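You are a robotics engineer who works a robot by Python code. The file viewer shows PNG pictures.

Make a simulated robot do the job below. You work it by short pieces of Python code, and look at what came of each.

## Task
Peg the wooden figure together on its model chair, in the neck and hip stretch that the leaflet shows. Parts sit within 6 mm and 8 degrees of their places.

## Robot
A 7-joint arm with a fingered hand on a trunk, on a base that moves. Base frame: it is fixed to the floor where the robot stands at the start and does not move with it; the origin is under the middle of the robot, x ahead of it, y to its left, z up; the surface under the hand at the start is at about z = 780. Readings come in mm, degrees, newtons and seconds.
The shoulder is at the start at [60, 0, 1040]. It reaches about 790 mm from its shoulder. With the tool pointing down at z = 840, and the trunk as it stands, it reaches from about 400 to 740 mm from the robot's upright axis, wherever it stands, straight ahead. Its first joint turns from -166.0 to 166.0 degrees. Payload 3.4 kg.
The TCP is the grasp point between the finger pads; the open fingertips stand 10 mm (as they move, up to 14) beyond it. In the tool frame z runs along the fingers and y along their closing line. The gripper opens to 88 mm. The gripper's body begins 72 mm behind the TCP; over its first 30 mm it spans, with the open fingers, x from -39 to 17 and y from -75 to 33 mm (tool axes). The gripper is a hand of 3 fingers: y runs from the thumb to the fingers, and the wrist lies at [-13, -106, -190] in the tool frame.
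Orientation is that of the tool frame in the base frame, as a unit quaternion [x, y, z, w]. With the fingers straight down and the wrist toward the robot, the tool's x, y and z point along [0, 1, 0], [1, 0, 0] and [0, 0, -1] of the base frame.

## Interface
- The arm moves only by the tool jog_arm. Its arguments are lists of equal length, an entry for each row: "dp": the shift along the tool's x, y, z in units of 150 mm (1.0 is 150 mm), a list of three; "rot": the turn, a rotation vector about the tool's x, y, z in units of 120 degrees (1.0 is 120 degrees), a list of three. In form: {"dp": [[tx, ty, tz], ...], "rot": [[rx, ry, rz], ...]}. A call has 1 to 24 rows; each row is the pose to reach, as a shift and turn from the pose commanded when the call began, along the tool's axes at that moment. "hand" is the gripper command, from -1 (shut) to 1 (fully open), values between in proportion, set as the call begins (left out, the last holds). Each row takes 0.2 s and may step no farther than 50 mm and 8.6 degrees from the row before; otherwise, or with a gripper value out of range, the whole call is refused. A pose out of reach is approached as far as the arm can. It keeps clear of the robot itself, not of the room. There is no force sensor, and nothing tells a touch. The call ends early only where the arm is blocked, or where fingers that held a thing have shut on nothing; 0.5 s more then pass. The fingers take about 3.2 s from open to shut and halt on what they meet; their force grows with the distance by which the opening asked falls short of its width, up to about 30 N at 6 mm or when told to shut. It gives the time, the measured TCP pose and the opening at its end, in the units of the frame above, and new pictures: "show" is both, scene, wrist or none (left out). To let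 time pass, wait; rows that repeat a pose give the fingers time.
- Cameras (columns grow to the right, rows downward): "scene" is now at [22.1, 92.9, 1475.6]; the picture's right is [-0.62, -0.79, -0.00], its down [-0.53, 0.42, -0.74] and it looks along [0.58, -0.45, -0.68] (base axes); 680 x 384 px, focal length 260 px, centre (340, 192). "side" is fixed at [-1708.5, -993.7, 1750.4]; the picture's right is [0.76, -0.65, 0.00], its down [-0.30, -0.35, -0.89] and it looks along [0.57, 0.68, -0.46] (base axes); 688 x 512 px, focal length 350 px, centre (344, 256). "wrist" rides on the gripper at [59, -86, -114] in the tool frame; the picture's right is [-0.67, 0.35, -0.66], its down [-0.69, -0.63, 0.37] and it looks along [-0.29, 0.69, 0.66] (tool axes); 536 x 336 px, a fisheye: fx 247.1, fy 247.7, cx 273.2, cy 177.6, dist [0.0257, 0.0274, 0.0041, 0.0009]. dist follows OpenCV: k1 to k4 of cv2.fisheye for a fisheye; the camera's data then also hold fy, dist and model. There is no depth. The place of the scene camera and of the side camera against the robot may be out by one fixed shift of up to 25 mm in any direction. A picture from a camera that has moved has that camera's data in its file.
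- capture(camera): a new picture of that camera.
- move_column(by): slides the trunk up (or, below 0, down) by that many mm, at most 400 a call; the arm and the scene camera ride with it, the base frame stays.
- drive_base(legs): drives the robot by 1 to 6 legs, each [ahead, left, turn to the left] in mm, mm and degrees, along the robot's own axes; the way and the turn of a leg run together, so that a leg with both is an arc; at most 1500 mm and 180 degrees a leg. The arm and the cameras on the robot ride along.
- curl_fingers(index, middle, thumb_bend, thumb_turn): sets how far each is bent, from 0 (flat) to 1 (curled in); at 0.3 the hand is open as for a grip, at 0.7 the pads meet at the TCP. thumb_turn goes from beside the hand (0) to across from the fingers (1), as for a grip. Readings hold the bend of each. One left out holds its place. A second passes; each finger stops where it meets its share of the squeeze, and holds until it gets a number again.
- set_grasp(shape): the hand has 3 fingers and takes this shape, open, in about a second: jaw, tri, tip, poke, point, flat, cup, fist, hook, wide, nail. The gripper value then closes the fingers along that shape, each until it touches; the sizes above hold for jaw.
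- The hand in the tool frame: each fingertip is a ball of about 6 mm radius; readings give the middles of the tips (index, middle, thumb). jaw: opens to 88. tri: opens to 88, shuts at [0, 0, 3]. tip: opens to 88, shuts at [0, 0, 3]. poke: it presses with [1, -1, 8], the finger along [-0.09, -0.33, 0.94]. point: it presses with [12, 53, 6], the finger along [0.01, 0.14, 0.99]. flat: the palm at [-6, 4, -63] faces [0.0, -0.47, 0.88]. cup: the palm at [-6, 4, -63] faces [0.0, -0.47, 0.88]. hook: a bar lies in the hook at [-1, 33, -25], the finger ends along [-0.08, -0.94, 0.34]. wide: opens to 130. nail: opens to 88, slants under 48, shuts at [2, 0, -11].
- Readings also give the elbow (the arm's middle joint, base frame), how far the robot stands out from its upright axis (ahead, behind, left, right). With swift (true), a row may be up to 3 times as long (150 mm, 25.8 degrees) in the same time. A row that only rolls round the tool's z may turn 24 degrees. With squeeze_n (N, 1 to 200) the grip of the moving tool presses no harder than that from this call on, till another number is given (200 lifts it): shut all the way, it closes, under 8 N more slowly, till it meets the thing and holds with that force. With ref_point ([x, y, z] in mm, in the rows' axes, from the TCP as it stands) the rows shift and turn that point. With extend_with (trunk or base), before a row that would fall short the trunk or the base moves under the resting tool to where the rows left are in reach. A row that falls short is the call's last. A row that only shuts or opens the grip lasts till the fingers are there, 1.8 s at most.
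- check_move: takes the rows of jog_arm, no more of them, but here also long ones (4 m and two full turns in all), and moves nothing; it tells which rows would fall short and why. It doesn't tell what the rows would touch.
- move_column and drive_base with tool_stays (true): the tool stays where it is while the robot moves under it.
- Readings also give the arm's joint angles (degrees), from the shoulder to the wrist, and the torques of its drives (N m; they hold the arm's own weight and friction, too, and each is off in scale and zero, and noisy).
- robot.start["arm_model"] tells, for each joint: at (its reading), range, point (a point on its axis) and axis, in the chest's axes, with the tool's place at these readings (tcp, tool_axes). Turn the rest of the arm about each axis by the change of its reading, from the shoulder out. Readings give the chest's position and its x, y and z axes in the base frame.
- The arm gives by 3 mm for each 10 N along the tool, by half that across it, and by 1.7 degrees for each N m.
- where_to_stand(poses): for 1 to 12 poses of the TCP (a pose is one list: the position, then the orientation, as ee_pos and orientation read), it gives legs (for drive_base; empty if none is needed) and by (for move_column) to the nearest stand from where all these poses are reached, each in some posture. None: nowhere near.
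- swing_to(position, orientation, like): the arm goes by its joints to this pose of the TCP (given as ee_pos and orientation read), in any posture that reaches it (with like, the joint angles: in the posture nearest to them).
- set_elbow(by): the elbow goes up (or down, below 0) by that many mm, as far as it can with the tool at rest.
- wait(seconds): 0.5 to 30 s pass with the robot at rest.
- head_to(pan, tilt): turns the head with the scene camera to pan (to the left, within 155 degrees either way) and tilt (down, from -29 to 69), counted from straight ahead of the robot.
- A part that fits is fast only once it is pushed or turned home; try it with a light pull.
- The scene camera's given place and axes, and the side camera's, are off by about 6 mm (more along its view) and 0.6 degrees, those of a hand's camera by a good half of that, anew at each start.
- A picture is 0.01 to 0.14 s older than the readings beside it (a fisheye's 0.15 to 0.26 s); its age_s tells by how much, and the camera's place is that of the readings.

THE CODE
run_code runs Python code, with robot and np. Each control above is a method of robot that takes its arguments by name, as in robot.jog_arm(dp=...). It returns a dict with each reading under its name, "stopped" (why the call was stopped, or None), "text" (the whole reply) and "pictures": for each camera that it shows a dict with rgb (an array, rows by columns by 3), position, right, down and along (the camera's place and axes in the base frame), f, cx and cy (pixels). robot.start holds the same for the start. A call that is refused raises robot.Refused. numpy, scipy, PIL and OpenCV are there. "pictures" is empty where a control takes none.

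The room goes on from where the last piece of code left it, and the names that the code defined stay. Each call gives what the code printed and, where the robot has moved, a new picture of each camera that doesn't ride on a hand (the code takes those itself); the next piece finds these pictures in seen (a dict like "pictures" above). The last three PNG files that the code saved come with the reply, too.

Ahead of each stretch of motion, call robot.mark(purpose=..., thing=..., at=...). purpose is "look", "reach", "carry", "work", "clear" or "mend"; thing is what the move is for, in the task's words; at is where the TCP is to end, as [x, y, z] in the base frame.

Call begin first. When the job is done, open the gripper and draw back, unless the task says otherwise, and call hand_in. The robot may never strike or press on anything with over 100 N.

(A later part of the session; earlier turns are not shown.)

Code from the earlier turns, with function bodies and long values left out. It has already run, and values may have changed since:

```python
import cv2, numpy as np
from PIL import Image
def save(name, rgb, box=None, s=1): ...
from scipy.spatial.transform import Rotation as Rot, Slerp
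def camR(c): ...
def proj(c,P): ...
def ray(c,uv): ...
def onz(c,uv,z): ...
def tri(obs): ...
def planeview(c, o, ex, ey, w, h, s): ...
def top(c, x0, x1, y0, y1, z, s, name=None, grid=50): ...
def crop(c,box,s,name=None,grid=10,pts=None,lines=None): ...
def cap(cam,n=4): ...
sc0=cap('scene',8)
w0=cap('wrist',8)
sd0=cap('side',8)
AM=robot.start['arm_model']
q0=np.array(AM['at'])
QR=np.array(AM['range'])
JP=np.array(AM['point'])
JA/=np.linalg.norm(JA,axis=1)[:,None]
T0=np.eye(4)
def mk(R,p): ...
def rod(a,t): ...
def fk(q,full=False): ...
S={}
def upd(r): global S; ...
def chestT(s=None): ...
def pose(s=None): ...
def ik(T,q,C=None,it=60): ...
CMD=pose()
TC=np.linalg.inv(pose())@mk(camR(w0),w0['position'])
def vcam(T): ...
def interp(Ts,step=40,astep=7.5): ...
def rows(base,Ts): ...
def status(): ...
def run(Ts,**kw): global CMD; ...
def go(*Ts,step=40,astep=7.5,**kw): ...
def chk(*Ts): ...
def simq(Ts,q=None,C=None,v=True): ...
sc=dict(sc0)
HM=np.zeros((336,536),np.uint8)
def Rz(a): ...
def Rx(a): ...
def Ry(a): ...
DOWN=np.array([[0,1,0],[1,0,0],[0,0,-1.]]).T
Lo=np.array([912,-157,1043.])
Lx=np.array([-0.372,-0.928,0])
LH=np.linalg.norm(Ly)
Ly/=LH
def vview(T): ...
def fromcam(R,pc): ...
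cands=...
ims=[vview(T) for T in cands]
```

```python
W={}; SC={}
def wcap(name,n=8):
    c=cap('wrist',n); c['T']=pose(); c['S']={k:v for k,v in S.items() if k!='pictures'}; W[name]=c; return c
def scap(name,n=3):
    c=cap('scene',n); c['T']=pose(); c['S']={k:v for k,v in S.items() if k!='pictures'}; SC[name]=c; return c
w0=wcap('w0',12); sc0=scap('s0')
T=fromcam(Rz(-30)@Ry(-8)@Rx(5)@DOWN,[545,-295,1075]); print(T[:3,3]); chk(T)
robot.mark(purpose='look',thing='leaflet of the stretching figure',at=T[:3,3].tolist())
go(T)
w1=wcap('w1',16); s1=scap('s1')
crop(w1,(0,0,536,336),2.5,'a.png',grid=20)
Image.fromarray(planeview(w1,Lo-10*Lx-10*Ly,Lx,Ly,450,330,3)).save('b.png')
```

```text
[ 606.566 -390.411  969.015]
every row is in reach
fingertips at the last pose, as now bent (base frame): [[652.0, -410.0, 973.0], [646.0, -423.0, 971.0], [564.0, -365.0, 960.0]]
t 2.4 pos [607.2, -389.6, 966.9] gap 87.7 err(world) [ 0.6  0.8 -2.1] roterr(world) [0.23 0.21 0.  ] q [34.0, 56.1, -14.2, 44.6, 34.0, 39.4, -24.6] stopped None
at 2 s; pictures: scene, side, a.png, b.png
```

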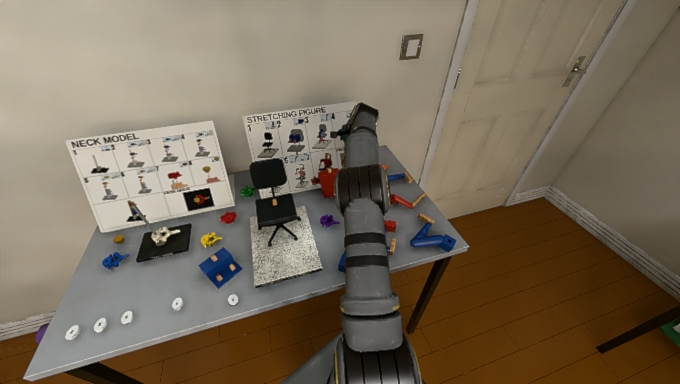

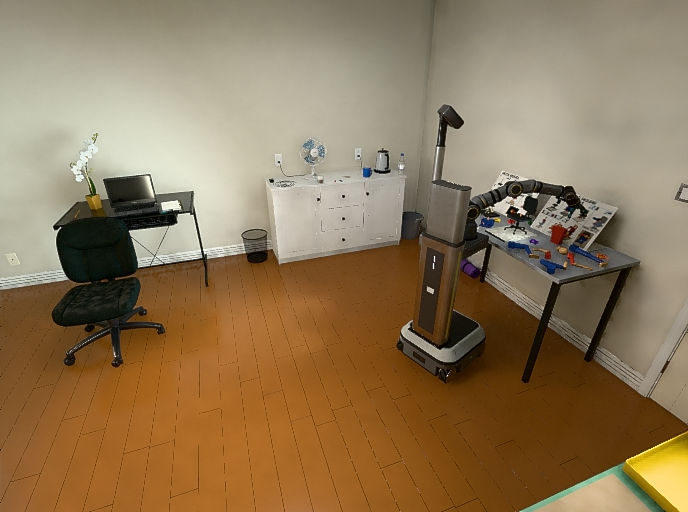

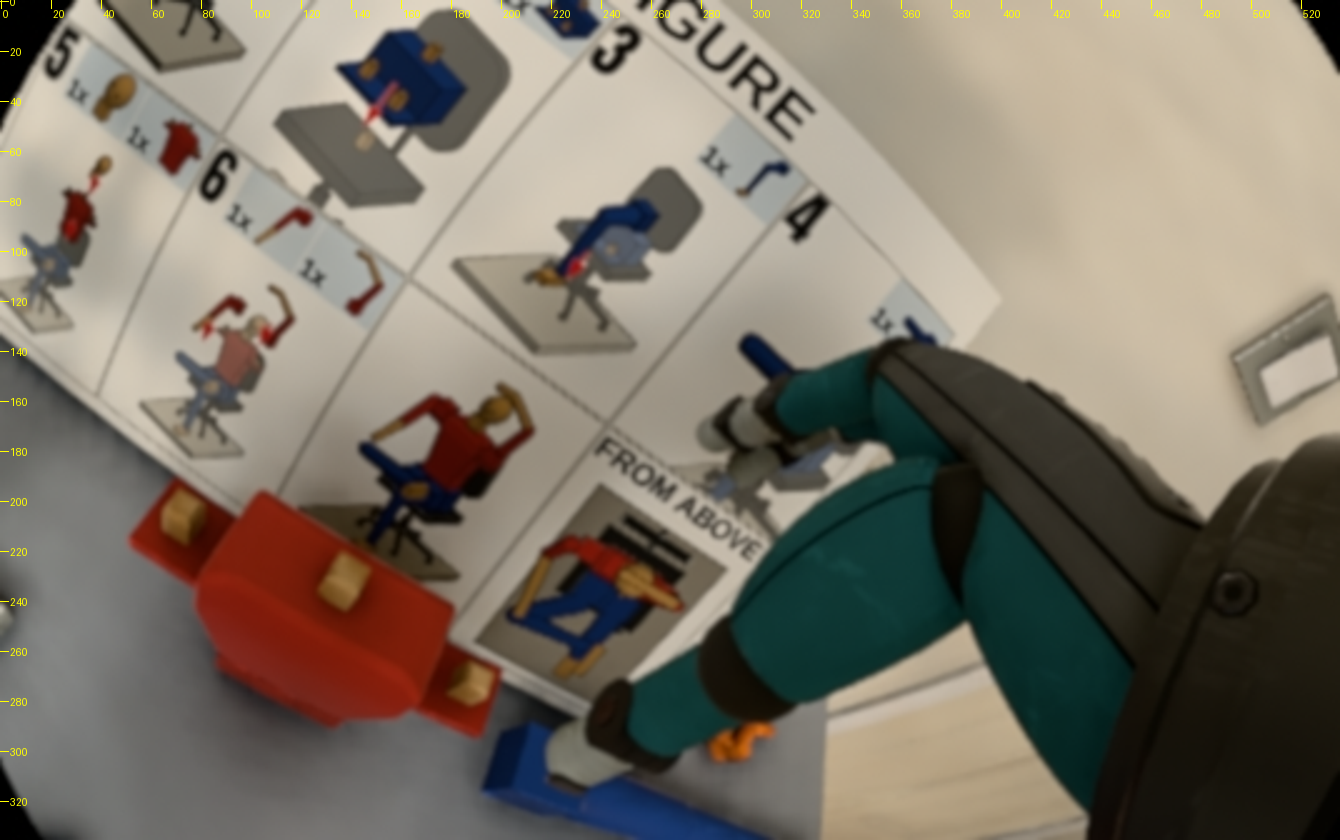

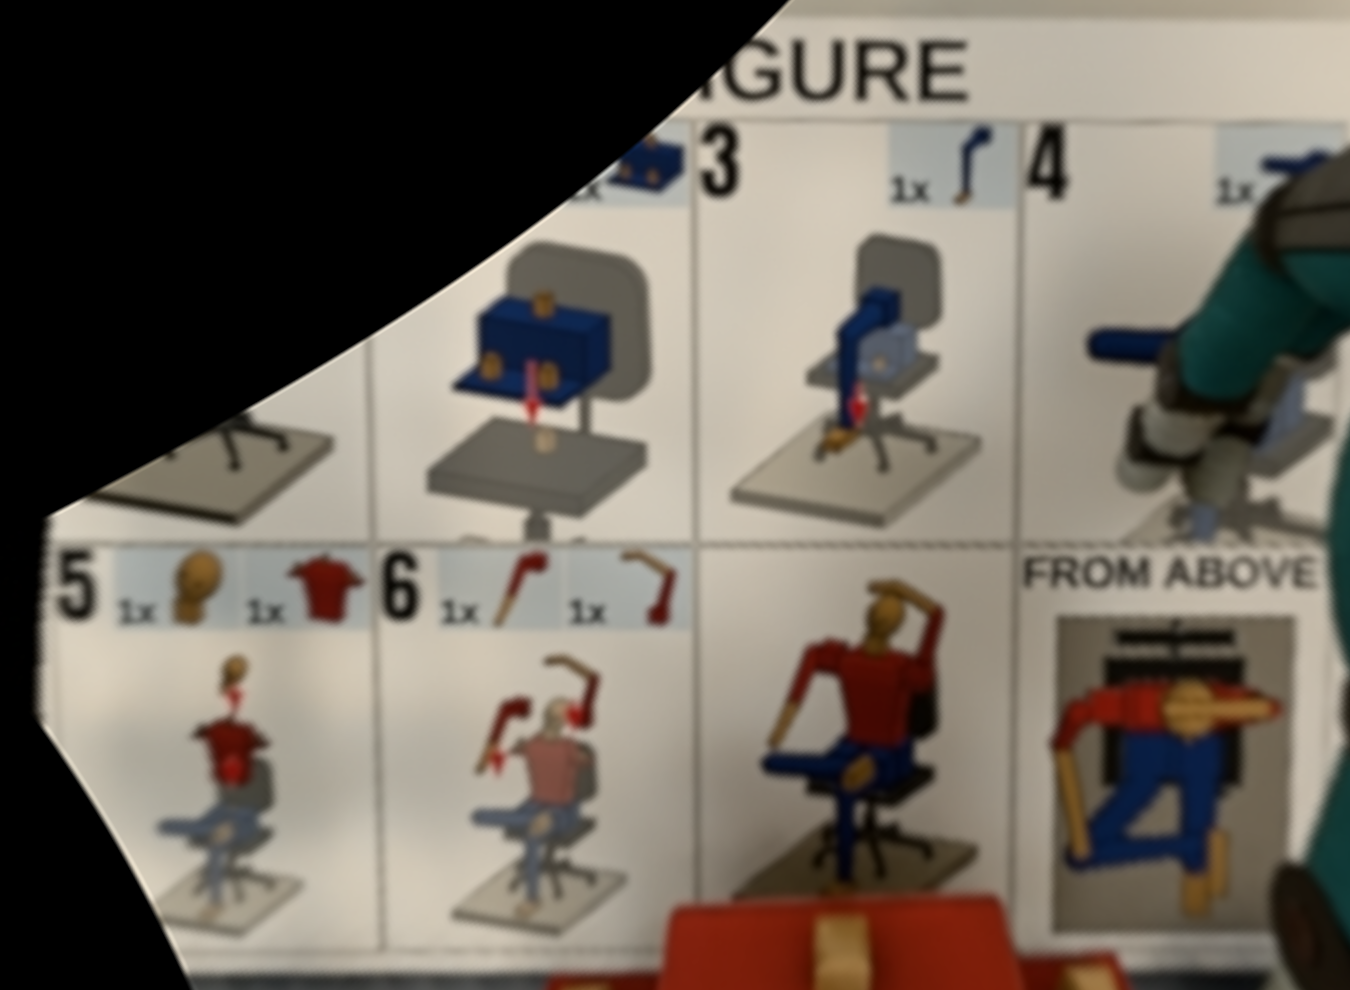

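```python
from scipy.ndimage import gaussian_filter
def sharp(c,sig=1.0,it=15):
    d=dict(c); im=(c['rgb'].astype(float)/255)+1e-3; x=im.copy()
    for i in range(it):
        x*=gaussian_filter(im/gaussian_filter(x,(sig,sig,0)),(sig,sig,0))
    d['rgb']=np.clip((x-1e-3)*255+.5,0,255).astype(np.uint8); return d
def bright(c,g=0.6):
    d=dict(c); d['rgb']=(255*(c['rgb']/255.)**g).astype(np.uint8); return d
w1=wcap('w1',40)
ws=bright(sharp(w1),0.7)
Image.fromarray(planeview(ws,Lo+220*Lx+170*Ly,Lx,Ly,220,140,6.5)).save('a.png')
Image.fromarray(planeview(ws,Lo+5*Lx+170*Ly,Lx,Ly,220,140,6.5)).save('b.png')
crop(ws,(40,180,260,336),6,'c.png')
```

```text
at 2 s; pictures: a.png, b.png, c.png
```

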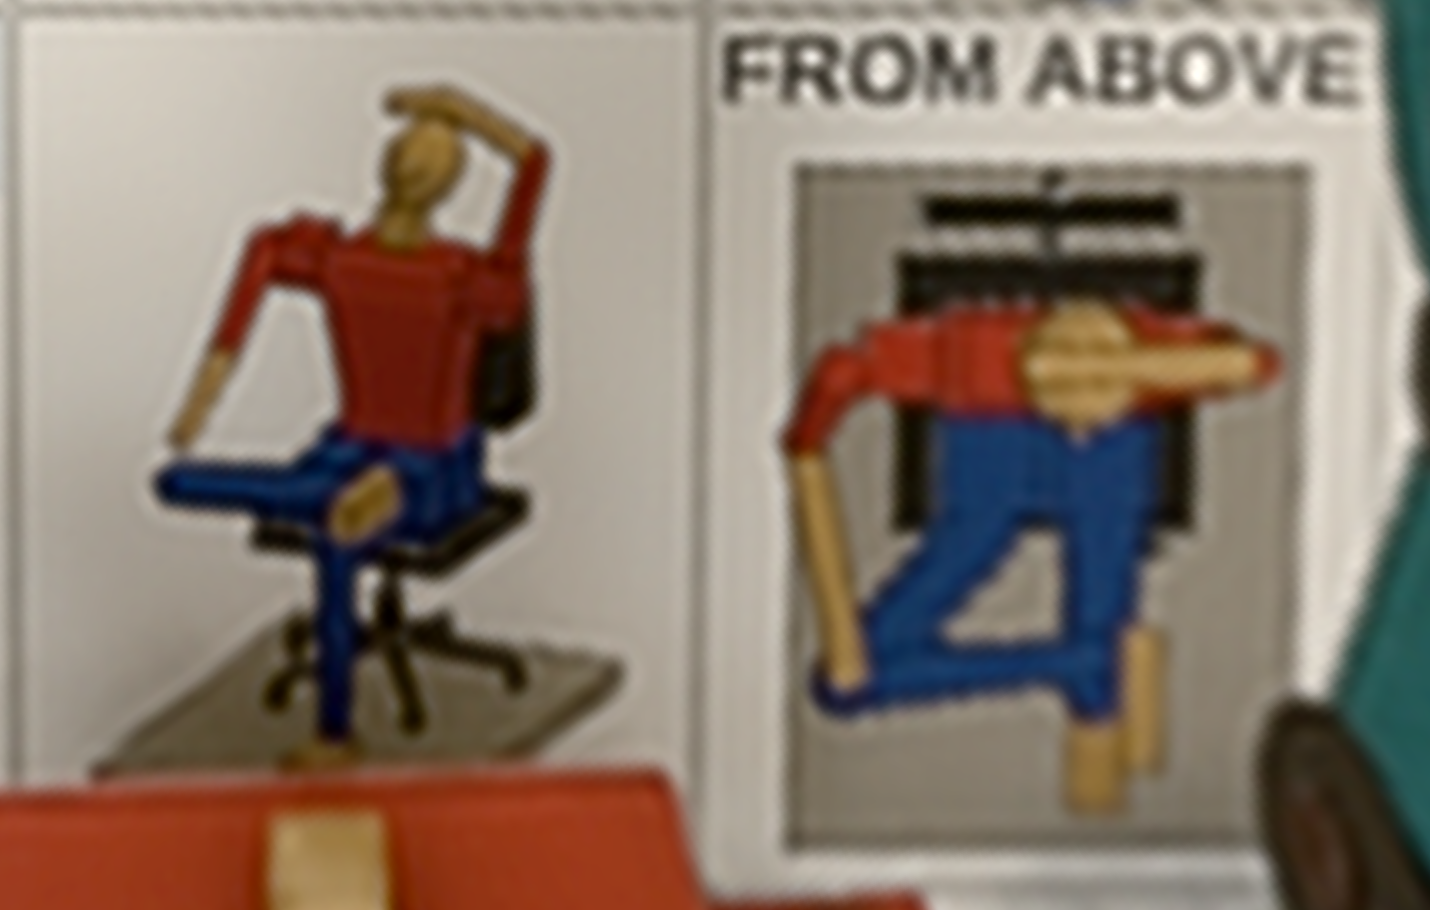

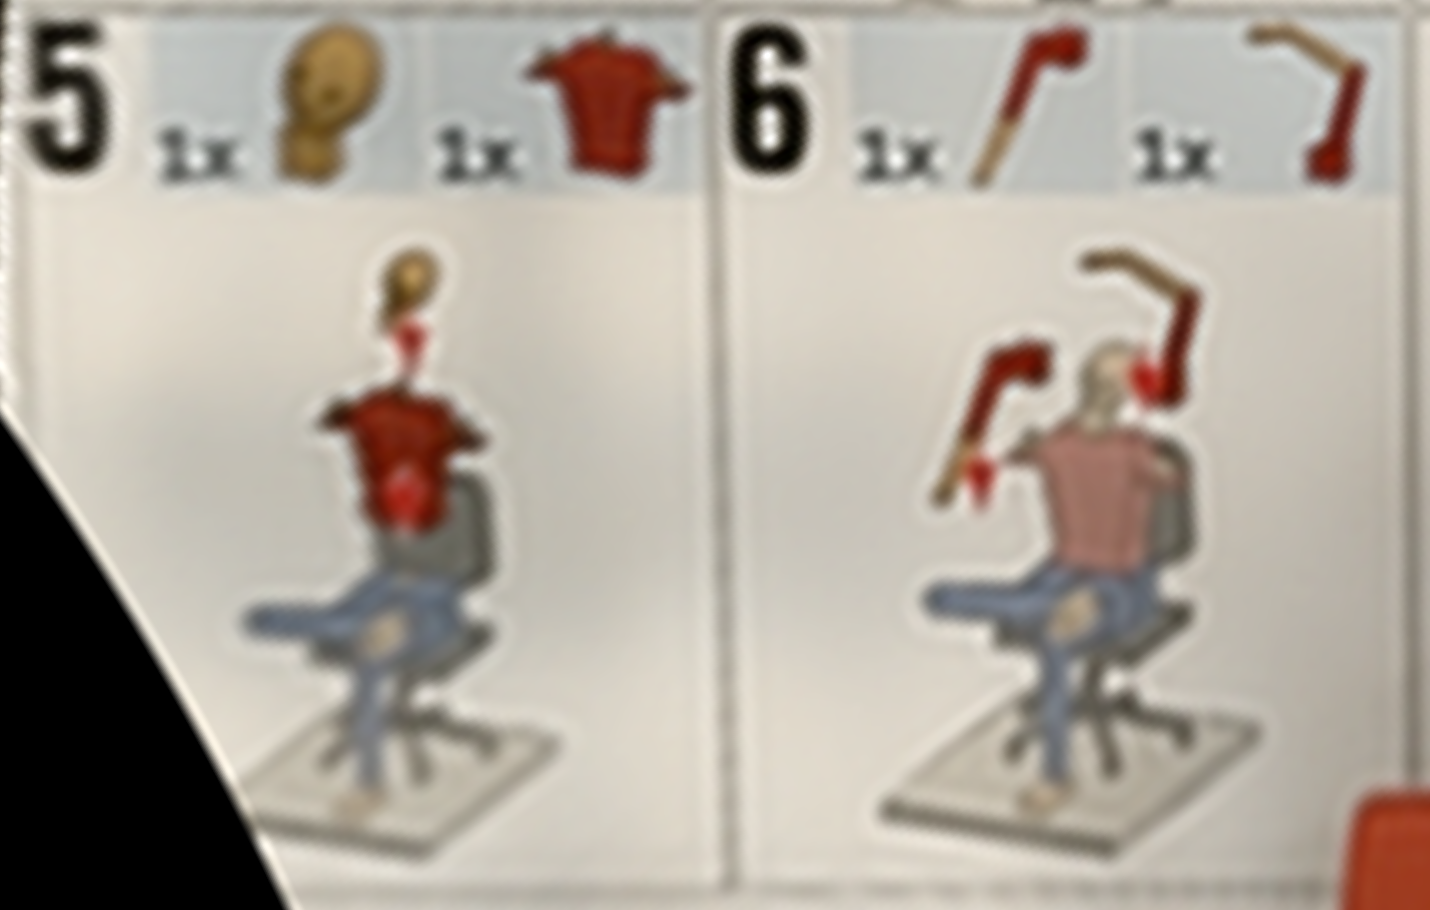

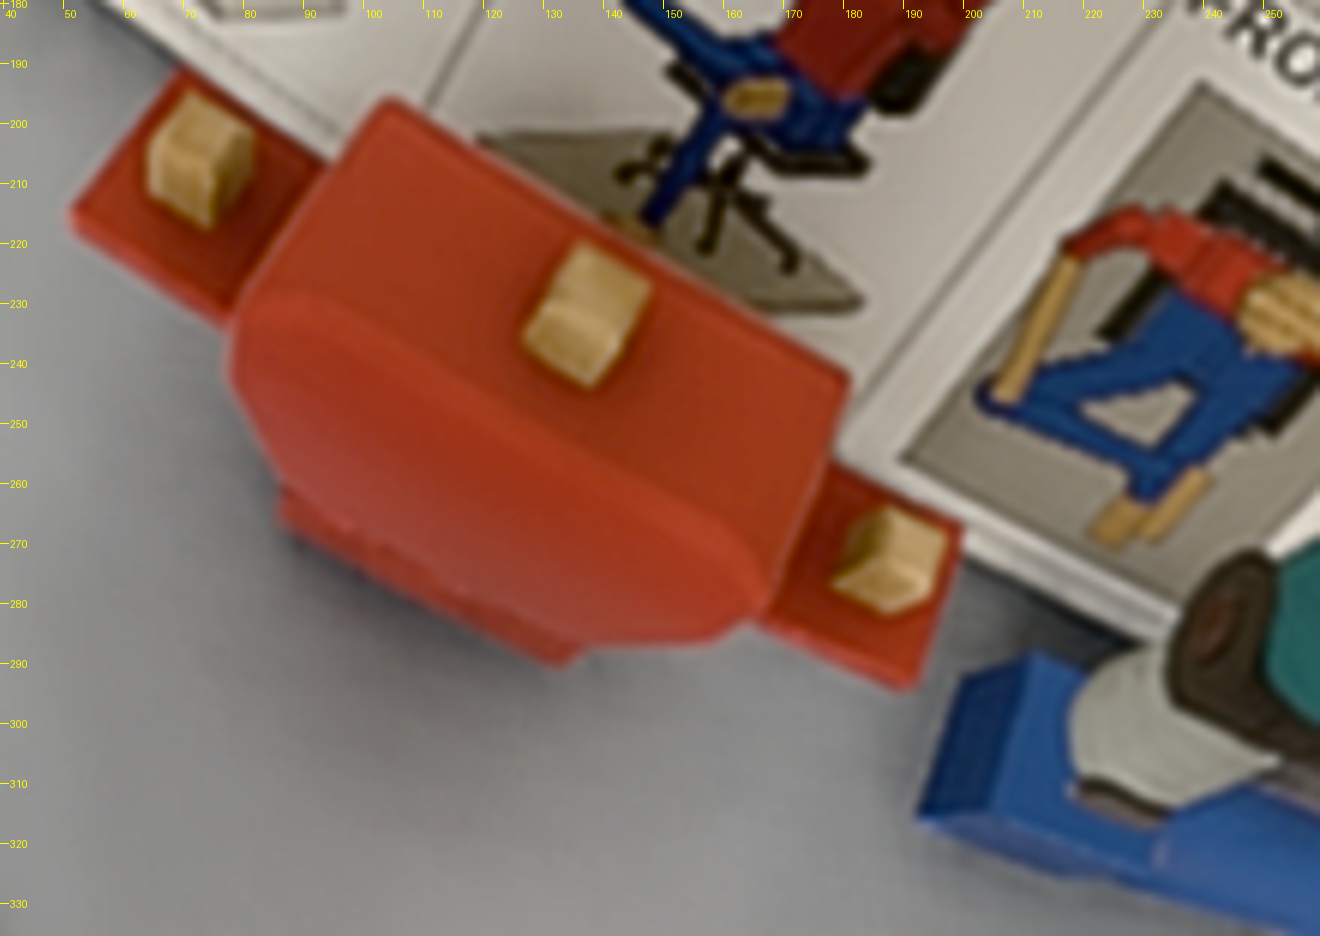

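```python
print({k:S[k] for k in ['robot x, y, heading','chest position','trunk travel left (down, up)']})
robot.mark(purpose='reach',thing='hips of the wooden figure',at=[573,125,810])
go(mk(Rz(-15)@DOWN,[500,-180,955]))
w2=wcap('w2',16)
go(mk(Rz(-8)@DOWN,[520,-40,955]))
w3=wcap('w3',16); s3=scap('s3')
crop(w2,(0,0,536,336),2.5,'a.png',grid=20)
crop(w3,(0,0,536,336),2.5,'b.png',grid=20)
print({k:S[k] for k in ['robot x, y, heading','chest position','trunk travel left (down, up)']})
```

```text
{'robot x, y, heading': [3.2, 0.0, 0.2], 'chest position': [0.1, -0.0, 1039.3], 'trunk travel left (down, up)': [-513.0, 77.0]}
t 4.2 pos [499.1, -177.3, 956.2] gap 87.7 err(world) [-0.9  2.7  1.2] roterr(world) [ 0.16 -0.02 -0.11] q [17.0, 13.3, -10.1, 110.0, 24.7, 22.1, -31.2] stopped None
t 5.5 pos [522.8, -39.5, 953.5] gap 87.7 err(world) [ 2.8  0.5 -1.5] roterr(world) [-0.06  0.25 -0.44] q [-7.0, 11.0, -13.8, 113.3, 2.9, 19.2, 0.2] stopped None
{'robot x, y, heading': [3.2, 0.0, 0.2], 'chest position': [-0.5, 1.1, 1040.5], 'trunk travel left (down, up)': [-513.0, 77.0]}
at 6 s; pictures: scene, side, a.png, b.png
```

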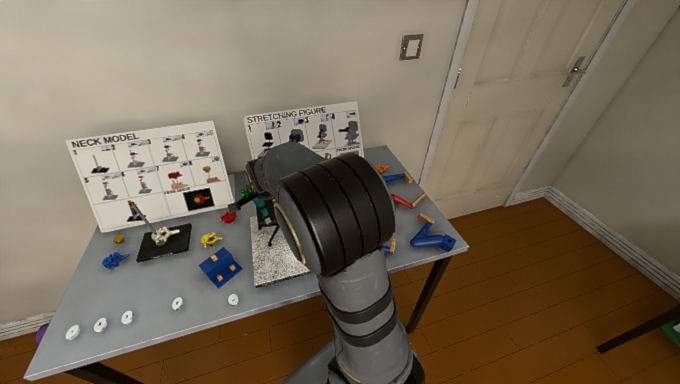

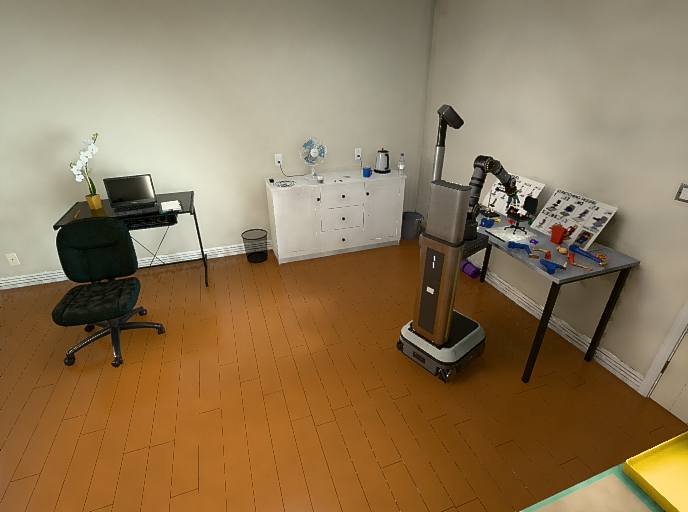

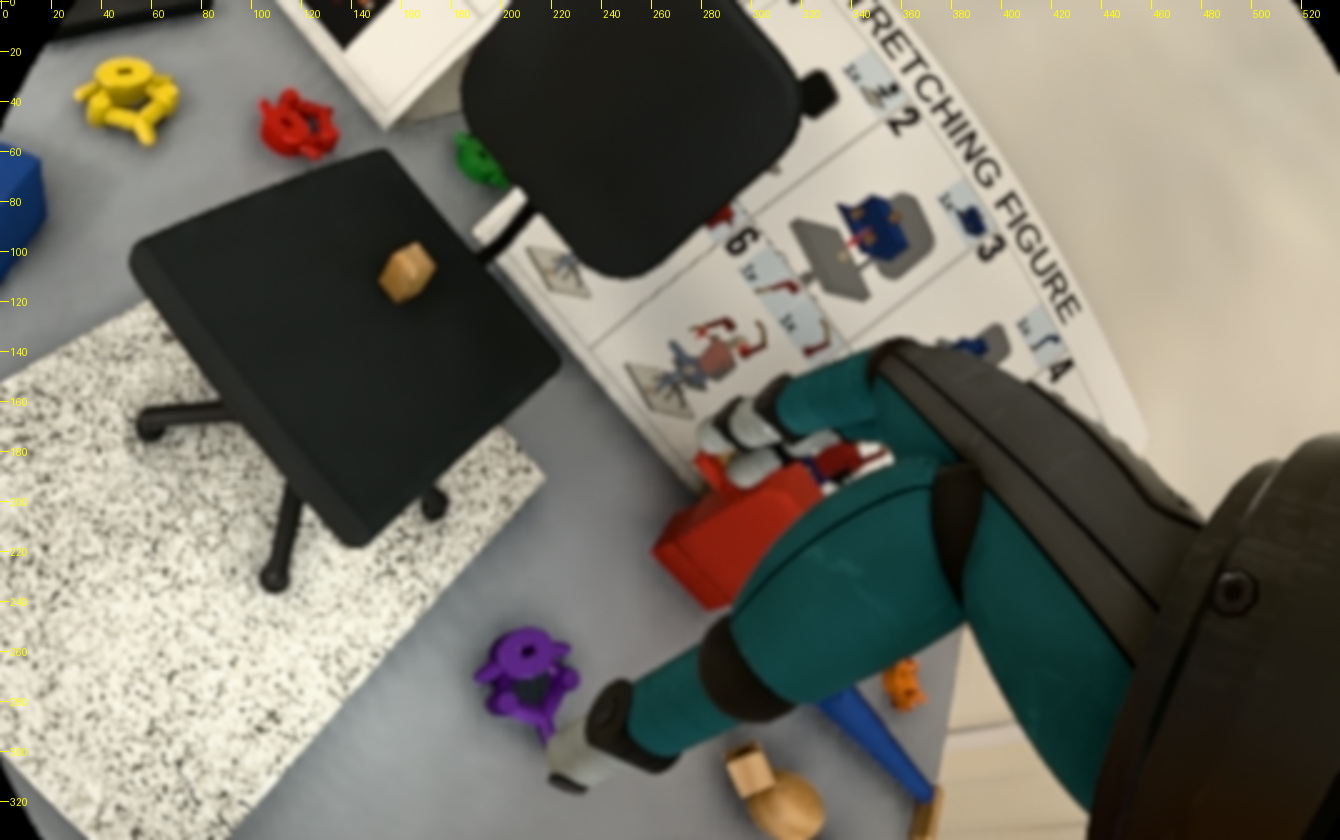

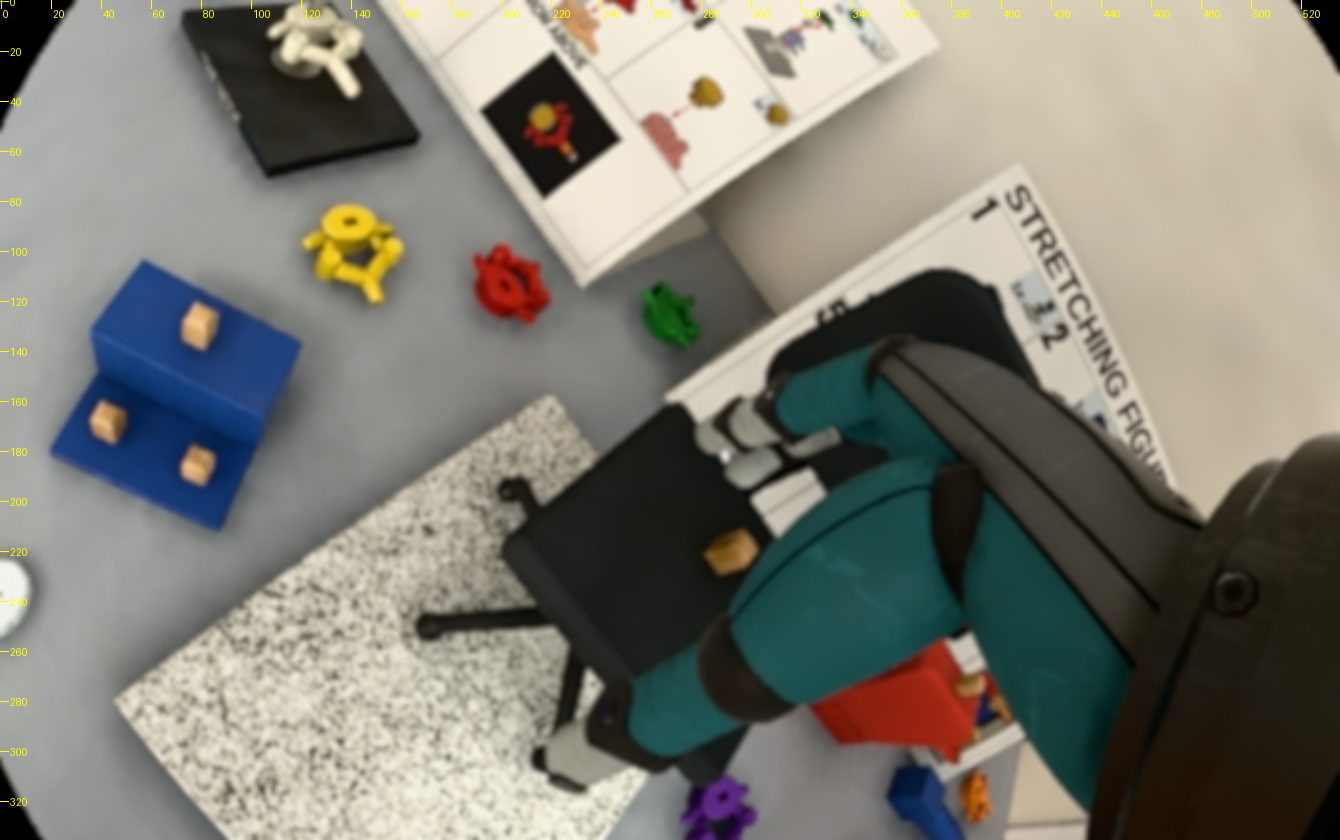

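```python
def toolfrom(c): return mk(camR(c),c['position'])@np.linalg.inv(TC)
for n,c in W.items():
    F=chestT(robot.start)@fk(c['S']['joint angles'])
    print(n,toolfrom(c)[:3,3],c['T'][:3,3],F[:3,3],np.degrees(Rot.from_matrix(toolfrom(c)[:3,:3]@c['T'][:3,:3].T).as_rotvec()))
for i in range(3):
    r=robot.capture(camera='wrist'); print(toolfrom(r['pictures']['wrist'])[:3,3], r.keys())
```

```text
w0 [ 312.1 -251.4 1100. ] [ 312.1 -251.4 1100. ] [ 312.794 -250.662 1100.041] [ 0. -0.  0.]
w1 [ 603.734 -392.935  965.518] [ 607.2 -389.6  966.9] [ 605.396 -389.356  966.355] [-0.075  0.023 -0.006]
w2 [ 497.042 -182.507  956.057] [ 499.1 -177.3  956.2] [ 498.578 -178.655  955.339] [-0.189 -0.116  0.14 ]
w3 [521.995 -41.118 954.08 ] [522.8 -39.5 953.5] [522.456 -39.163 954.282] [-0.042 -0.086  0.118]
[521.995 -41.118 954.08 ] dict_keys(['stopped', 'text', 'taken', 'pictures'])
[521.995 -41.118 954.08 ] dict_keys(['stopped', 'text', 'taken', 'pictures'])
[521.995 -41.118 954.08 ] dict_keys(['stopped', 'text', 'taken', 'pictures'])
at 6 s; pictures: none, as the robot has not moved
```

```python
TCs=[np.linalg.inv(c['T'])@mk(camR(c),c['position']) for c in W.values()]
print([t[:3,3] for t in TCs])
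TC=mk(Rot.from_matrix([t[:3,:3] for t in TCs]).mean().as_matrix(),[59,-86,-114]); TC0=TC.copy()
def setcam(c,Wm):
    c.update(position=Wm[:3,3].copy(),right=Wm[:3,0].copy(),down=Wm[:3,1].copy(),along=Wm[:3,2].copy())
def camT(c): return mk(camR(c),c['position'])
for c in W.values(): c['raw']=camT(c); setcam(c,c['T']@TC)
for a,b in [((57.5,103.5),(99,30)),((120,137),(125,50)),((36.5,131),(86,38)),((20,180),(71,58.5)),((87,210.5),(99,78.5))]:
    print(tri([(w3,a),(w0,b)]))
print('plate')
print(tri([(w3,(45.5,279.5)),(w0,(69,94))]),tri([(w2,(218,191)),(w0,(215,143.5))]))
print('leaflet2',tri([(w3,(233,114)),(w2,(154.5,51))]),tri([(w3,(375,18)),(w0,(292,3))]),tri([(w3,(192,44)),(w0,(180.5,23))]))
print('seat',tri([(w3,(292,219)),(w2,(162,107))]))
crop(sharp(w3),(10,90,140,220),8,'a.png')
crop(bright(sharp(w2),.5),(40,50,240,230),6,'b.png')
```

```text
[array([  62.021,  -85.29 , -114.042]), array([  57.455,  -86.837, -113.157]), array([  56.549,  -86.391, -113.51 ]), array([  60.184,  -86.159, -114.449])]
(array([569.565, 159.736, 823.994]), [array([0.7, 0. ]), array([-0.3, -0.1])])
(array([587.406,  84.725, 820.85 ]), [array([ 0.2, -0.1]), array([-0.1,  0. ])])
(array([534.161, 154.917, 817.999]), [array([0.2, 0. ]), array([-0.1, -0. ])])
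(array([492.841, 143.244, 788.174]), [array([0.4, 0. ]), array([-0.2, -0.1])])
(array([510.391,  67.384, 788.595]), [array([ 0.5, -0.1]), array([-0.3, -0. ])])
plate
(array([431.18 ,  62.481, 799.16 ]), [array([ 1. , -0.2]), array([-0.5, -0.1])]) (array([ 606.479, -205.557,  794.214]), [array([ 2.2, -1.1]), array([-1.5,  0.3])])
leaflet2 (array([757.39 , -12.149, 801.277]), [array([-0.4,  0.4]), array([ 0.3, -0.4])]) (array([ 917.998,  -68.545, 1049.633]), [array([ 0.2, -0.4]), array([-0.1,  0.3])]) (array([839.604, 126.085, 798.462]), [array([ 0.6, -0.6]), array([-0.4,  0.3])])
seat (array([565.092, -87.215, 918.945]), [array([-0.5,  0.5]), array([ 0.5, -0.7])])
at 6 s; pictures: a.png, b.png
```

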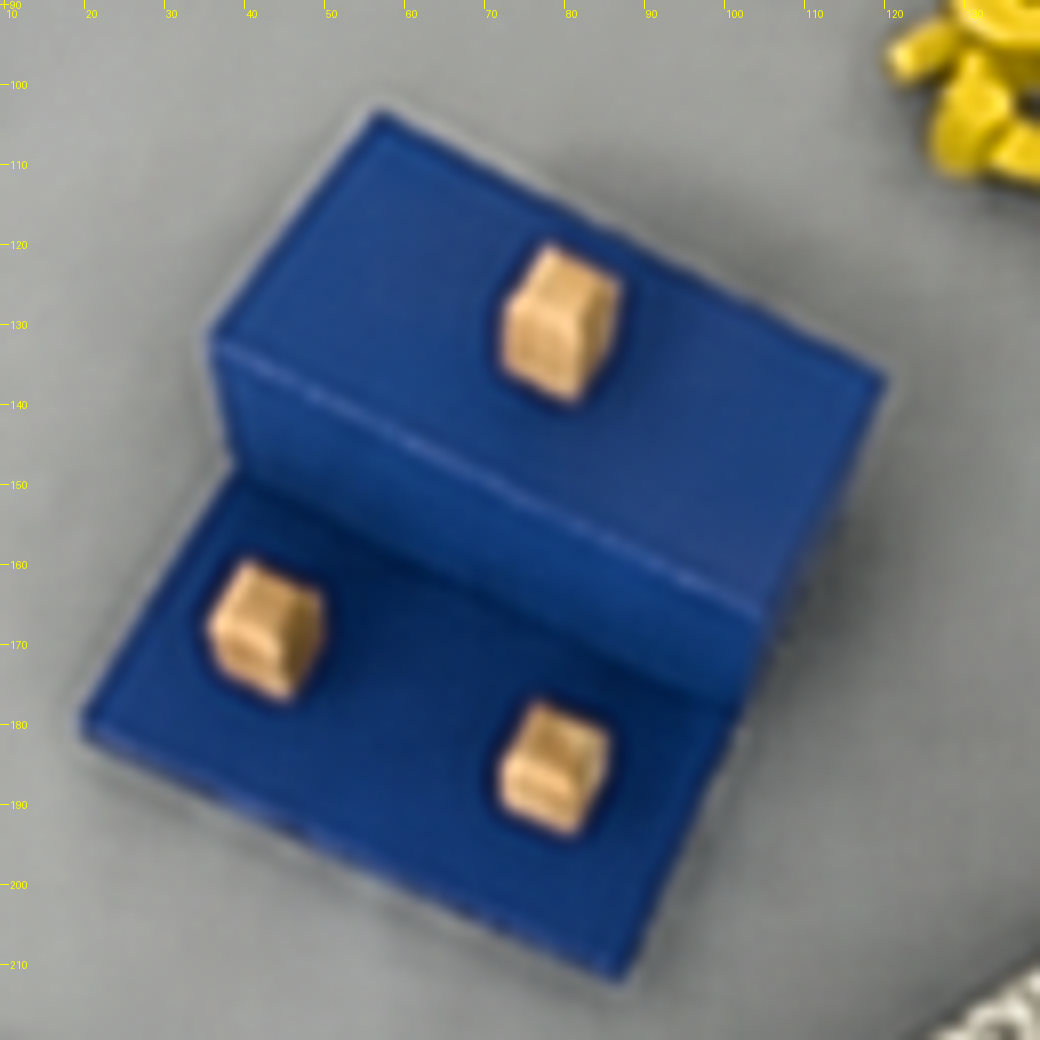

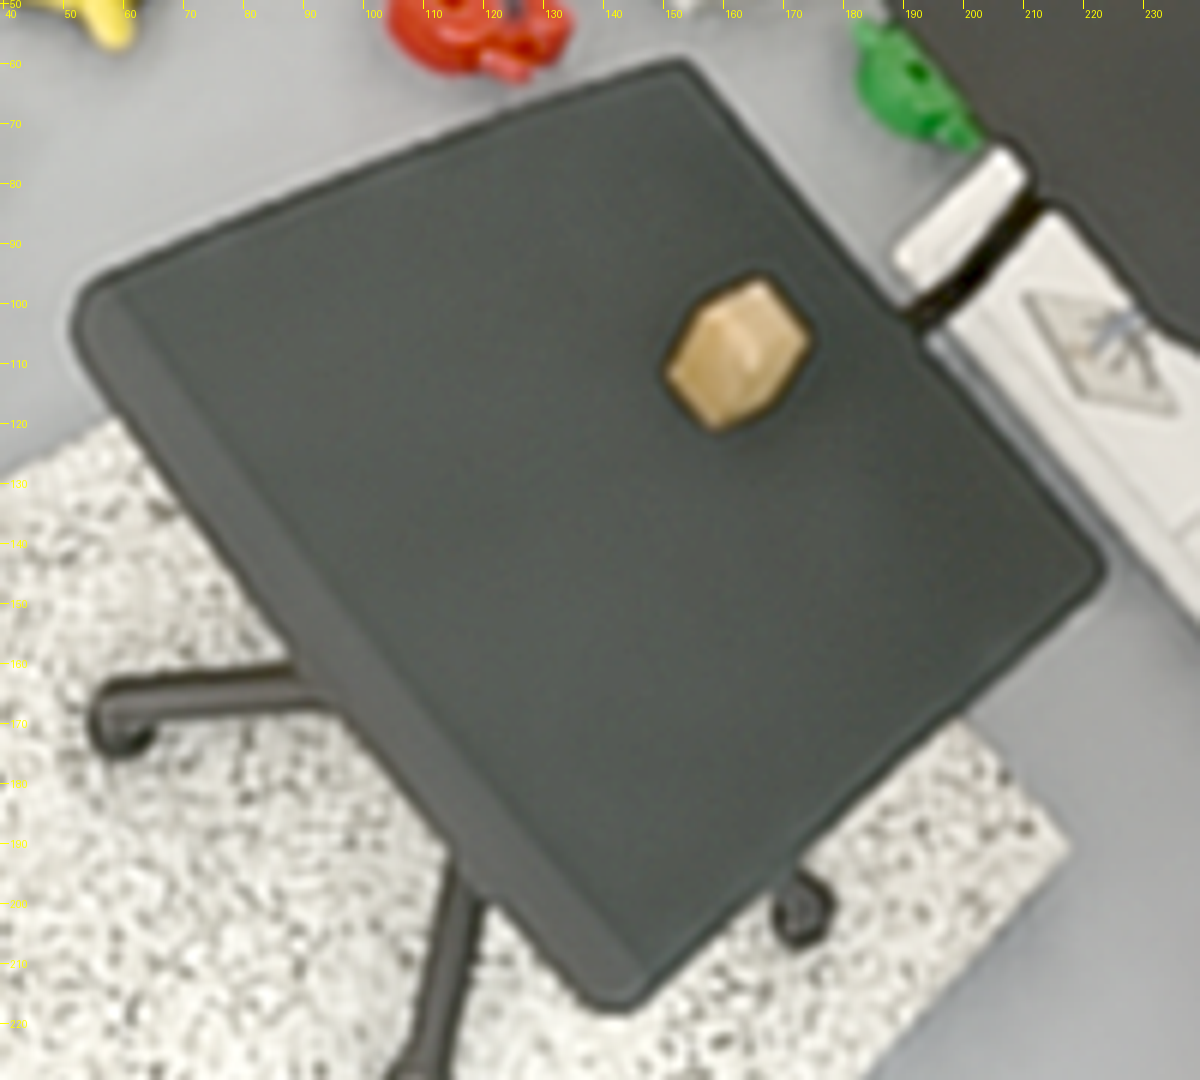

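```python
def wcap(name,n=16):
    c=cap('wrist',n); c['T']=pose(); c['cmd']=CMD.copy(); c['S']={k:v for k,v in S.items() if k!='pictures'}; c['raw']=camT(c); setcam(c,c['T']@TC); c['name']=name; W[name]=c; return c
def hv(mm): return float(np.clip(-1+2*mm/88,-1,1))
robot.mark(purpose='reach',thing='hips of the wooden figure',at=[560,118,808])
go(mk(Rz(4)@DOWN,[535,50,942]),mk(Rz(13)@DOWN,[556,117,868]),hand=hv(66))
w4=wcap('w4'); s4=scap('s4')
crop(w4,(0,0,536,336),2.5,'a.png',grid=20)
crop(s4,(310,150,470,280),8,'b.png')
```

```text
t 8.0 pos [556.9, 117.8, 866.9] gap 64.1 err(world) [ 0.9  0.8 -1.1] roterr(world) [-0.11  0.23 -0.34] q [-12.3, 29.7, -0.8, 104.4, 5.5, 9.2, -6.0] stopped None
at 8 s; pictures: scene, side, a.png, b.png
```

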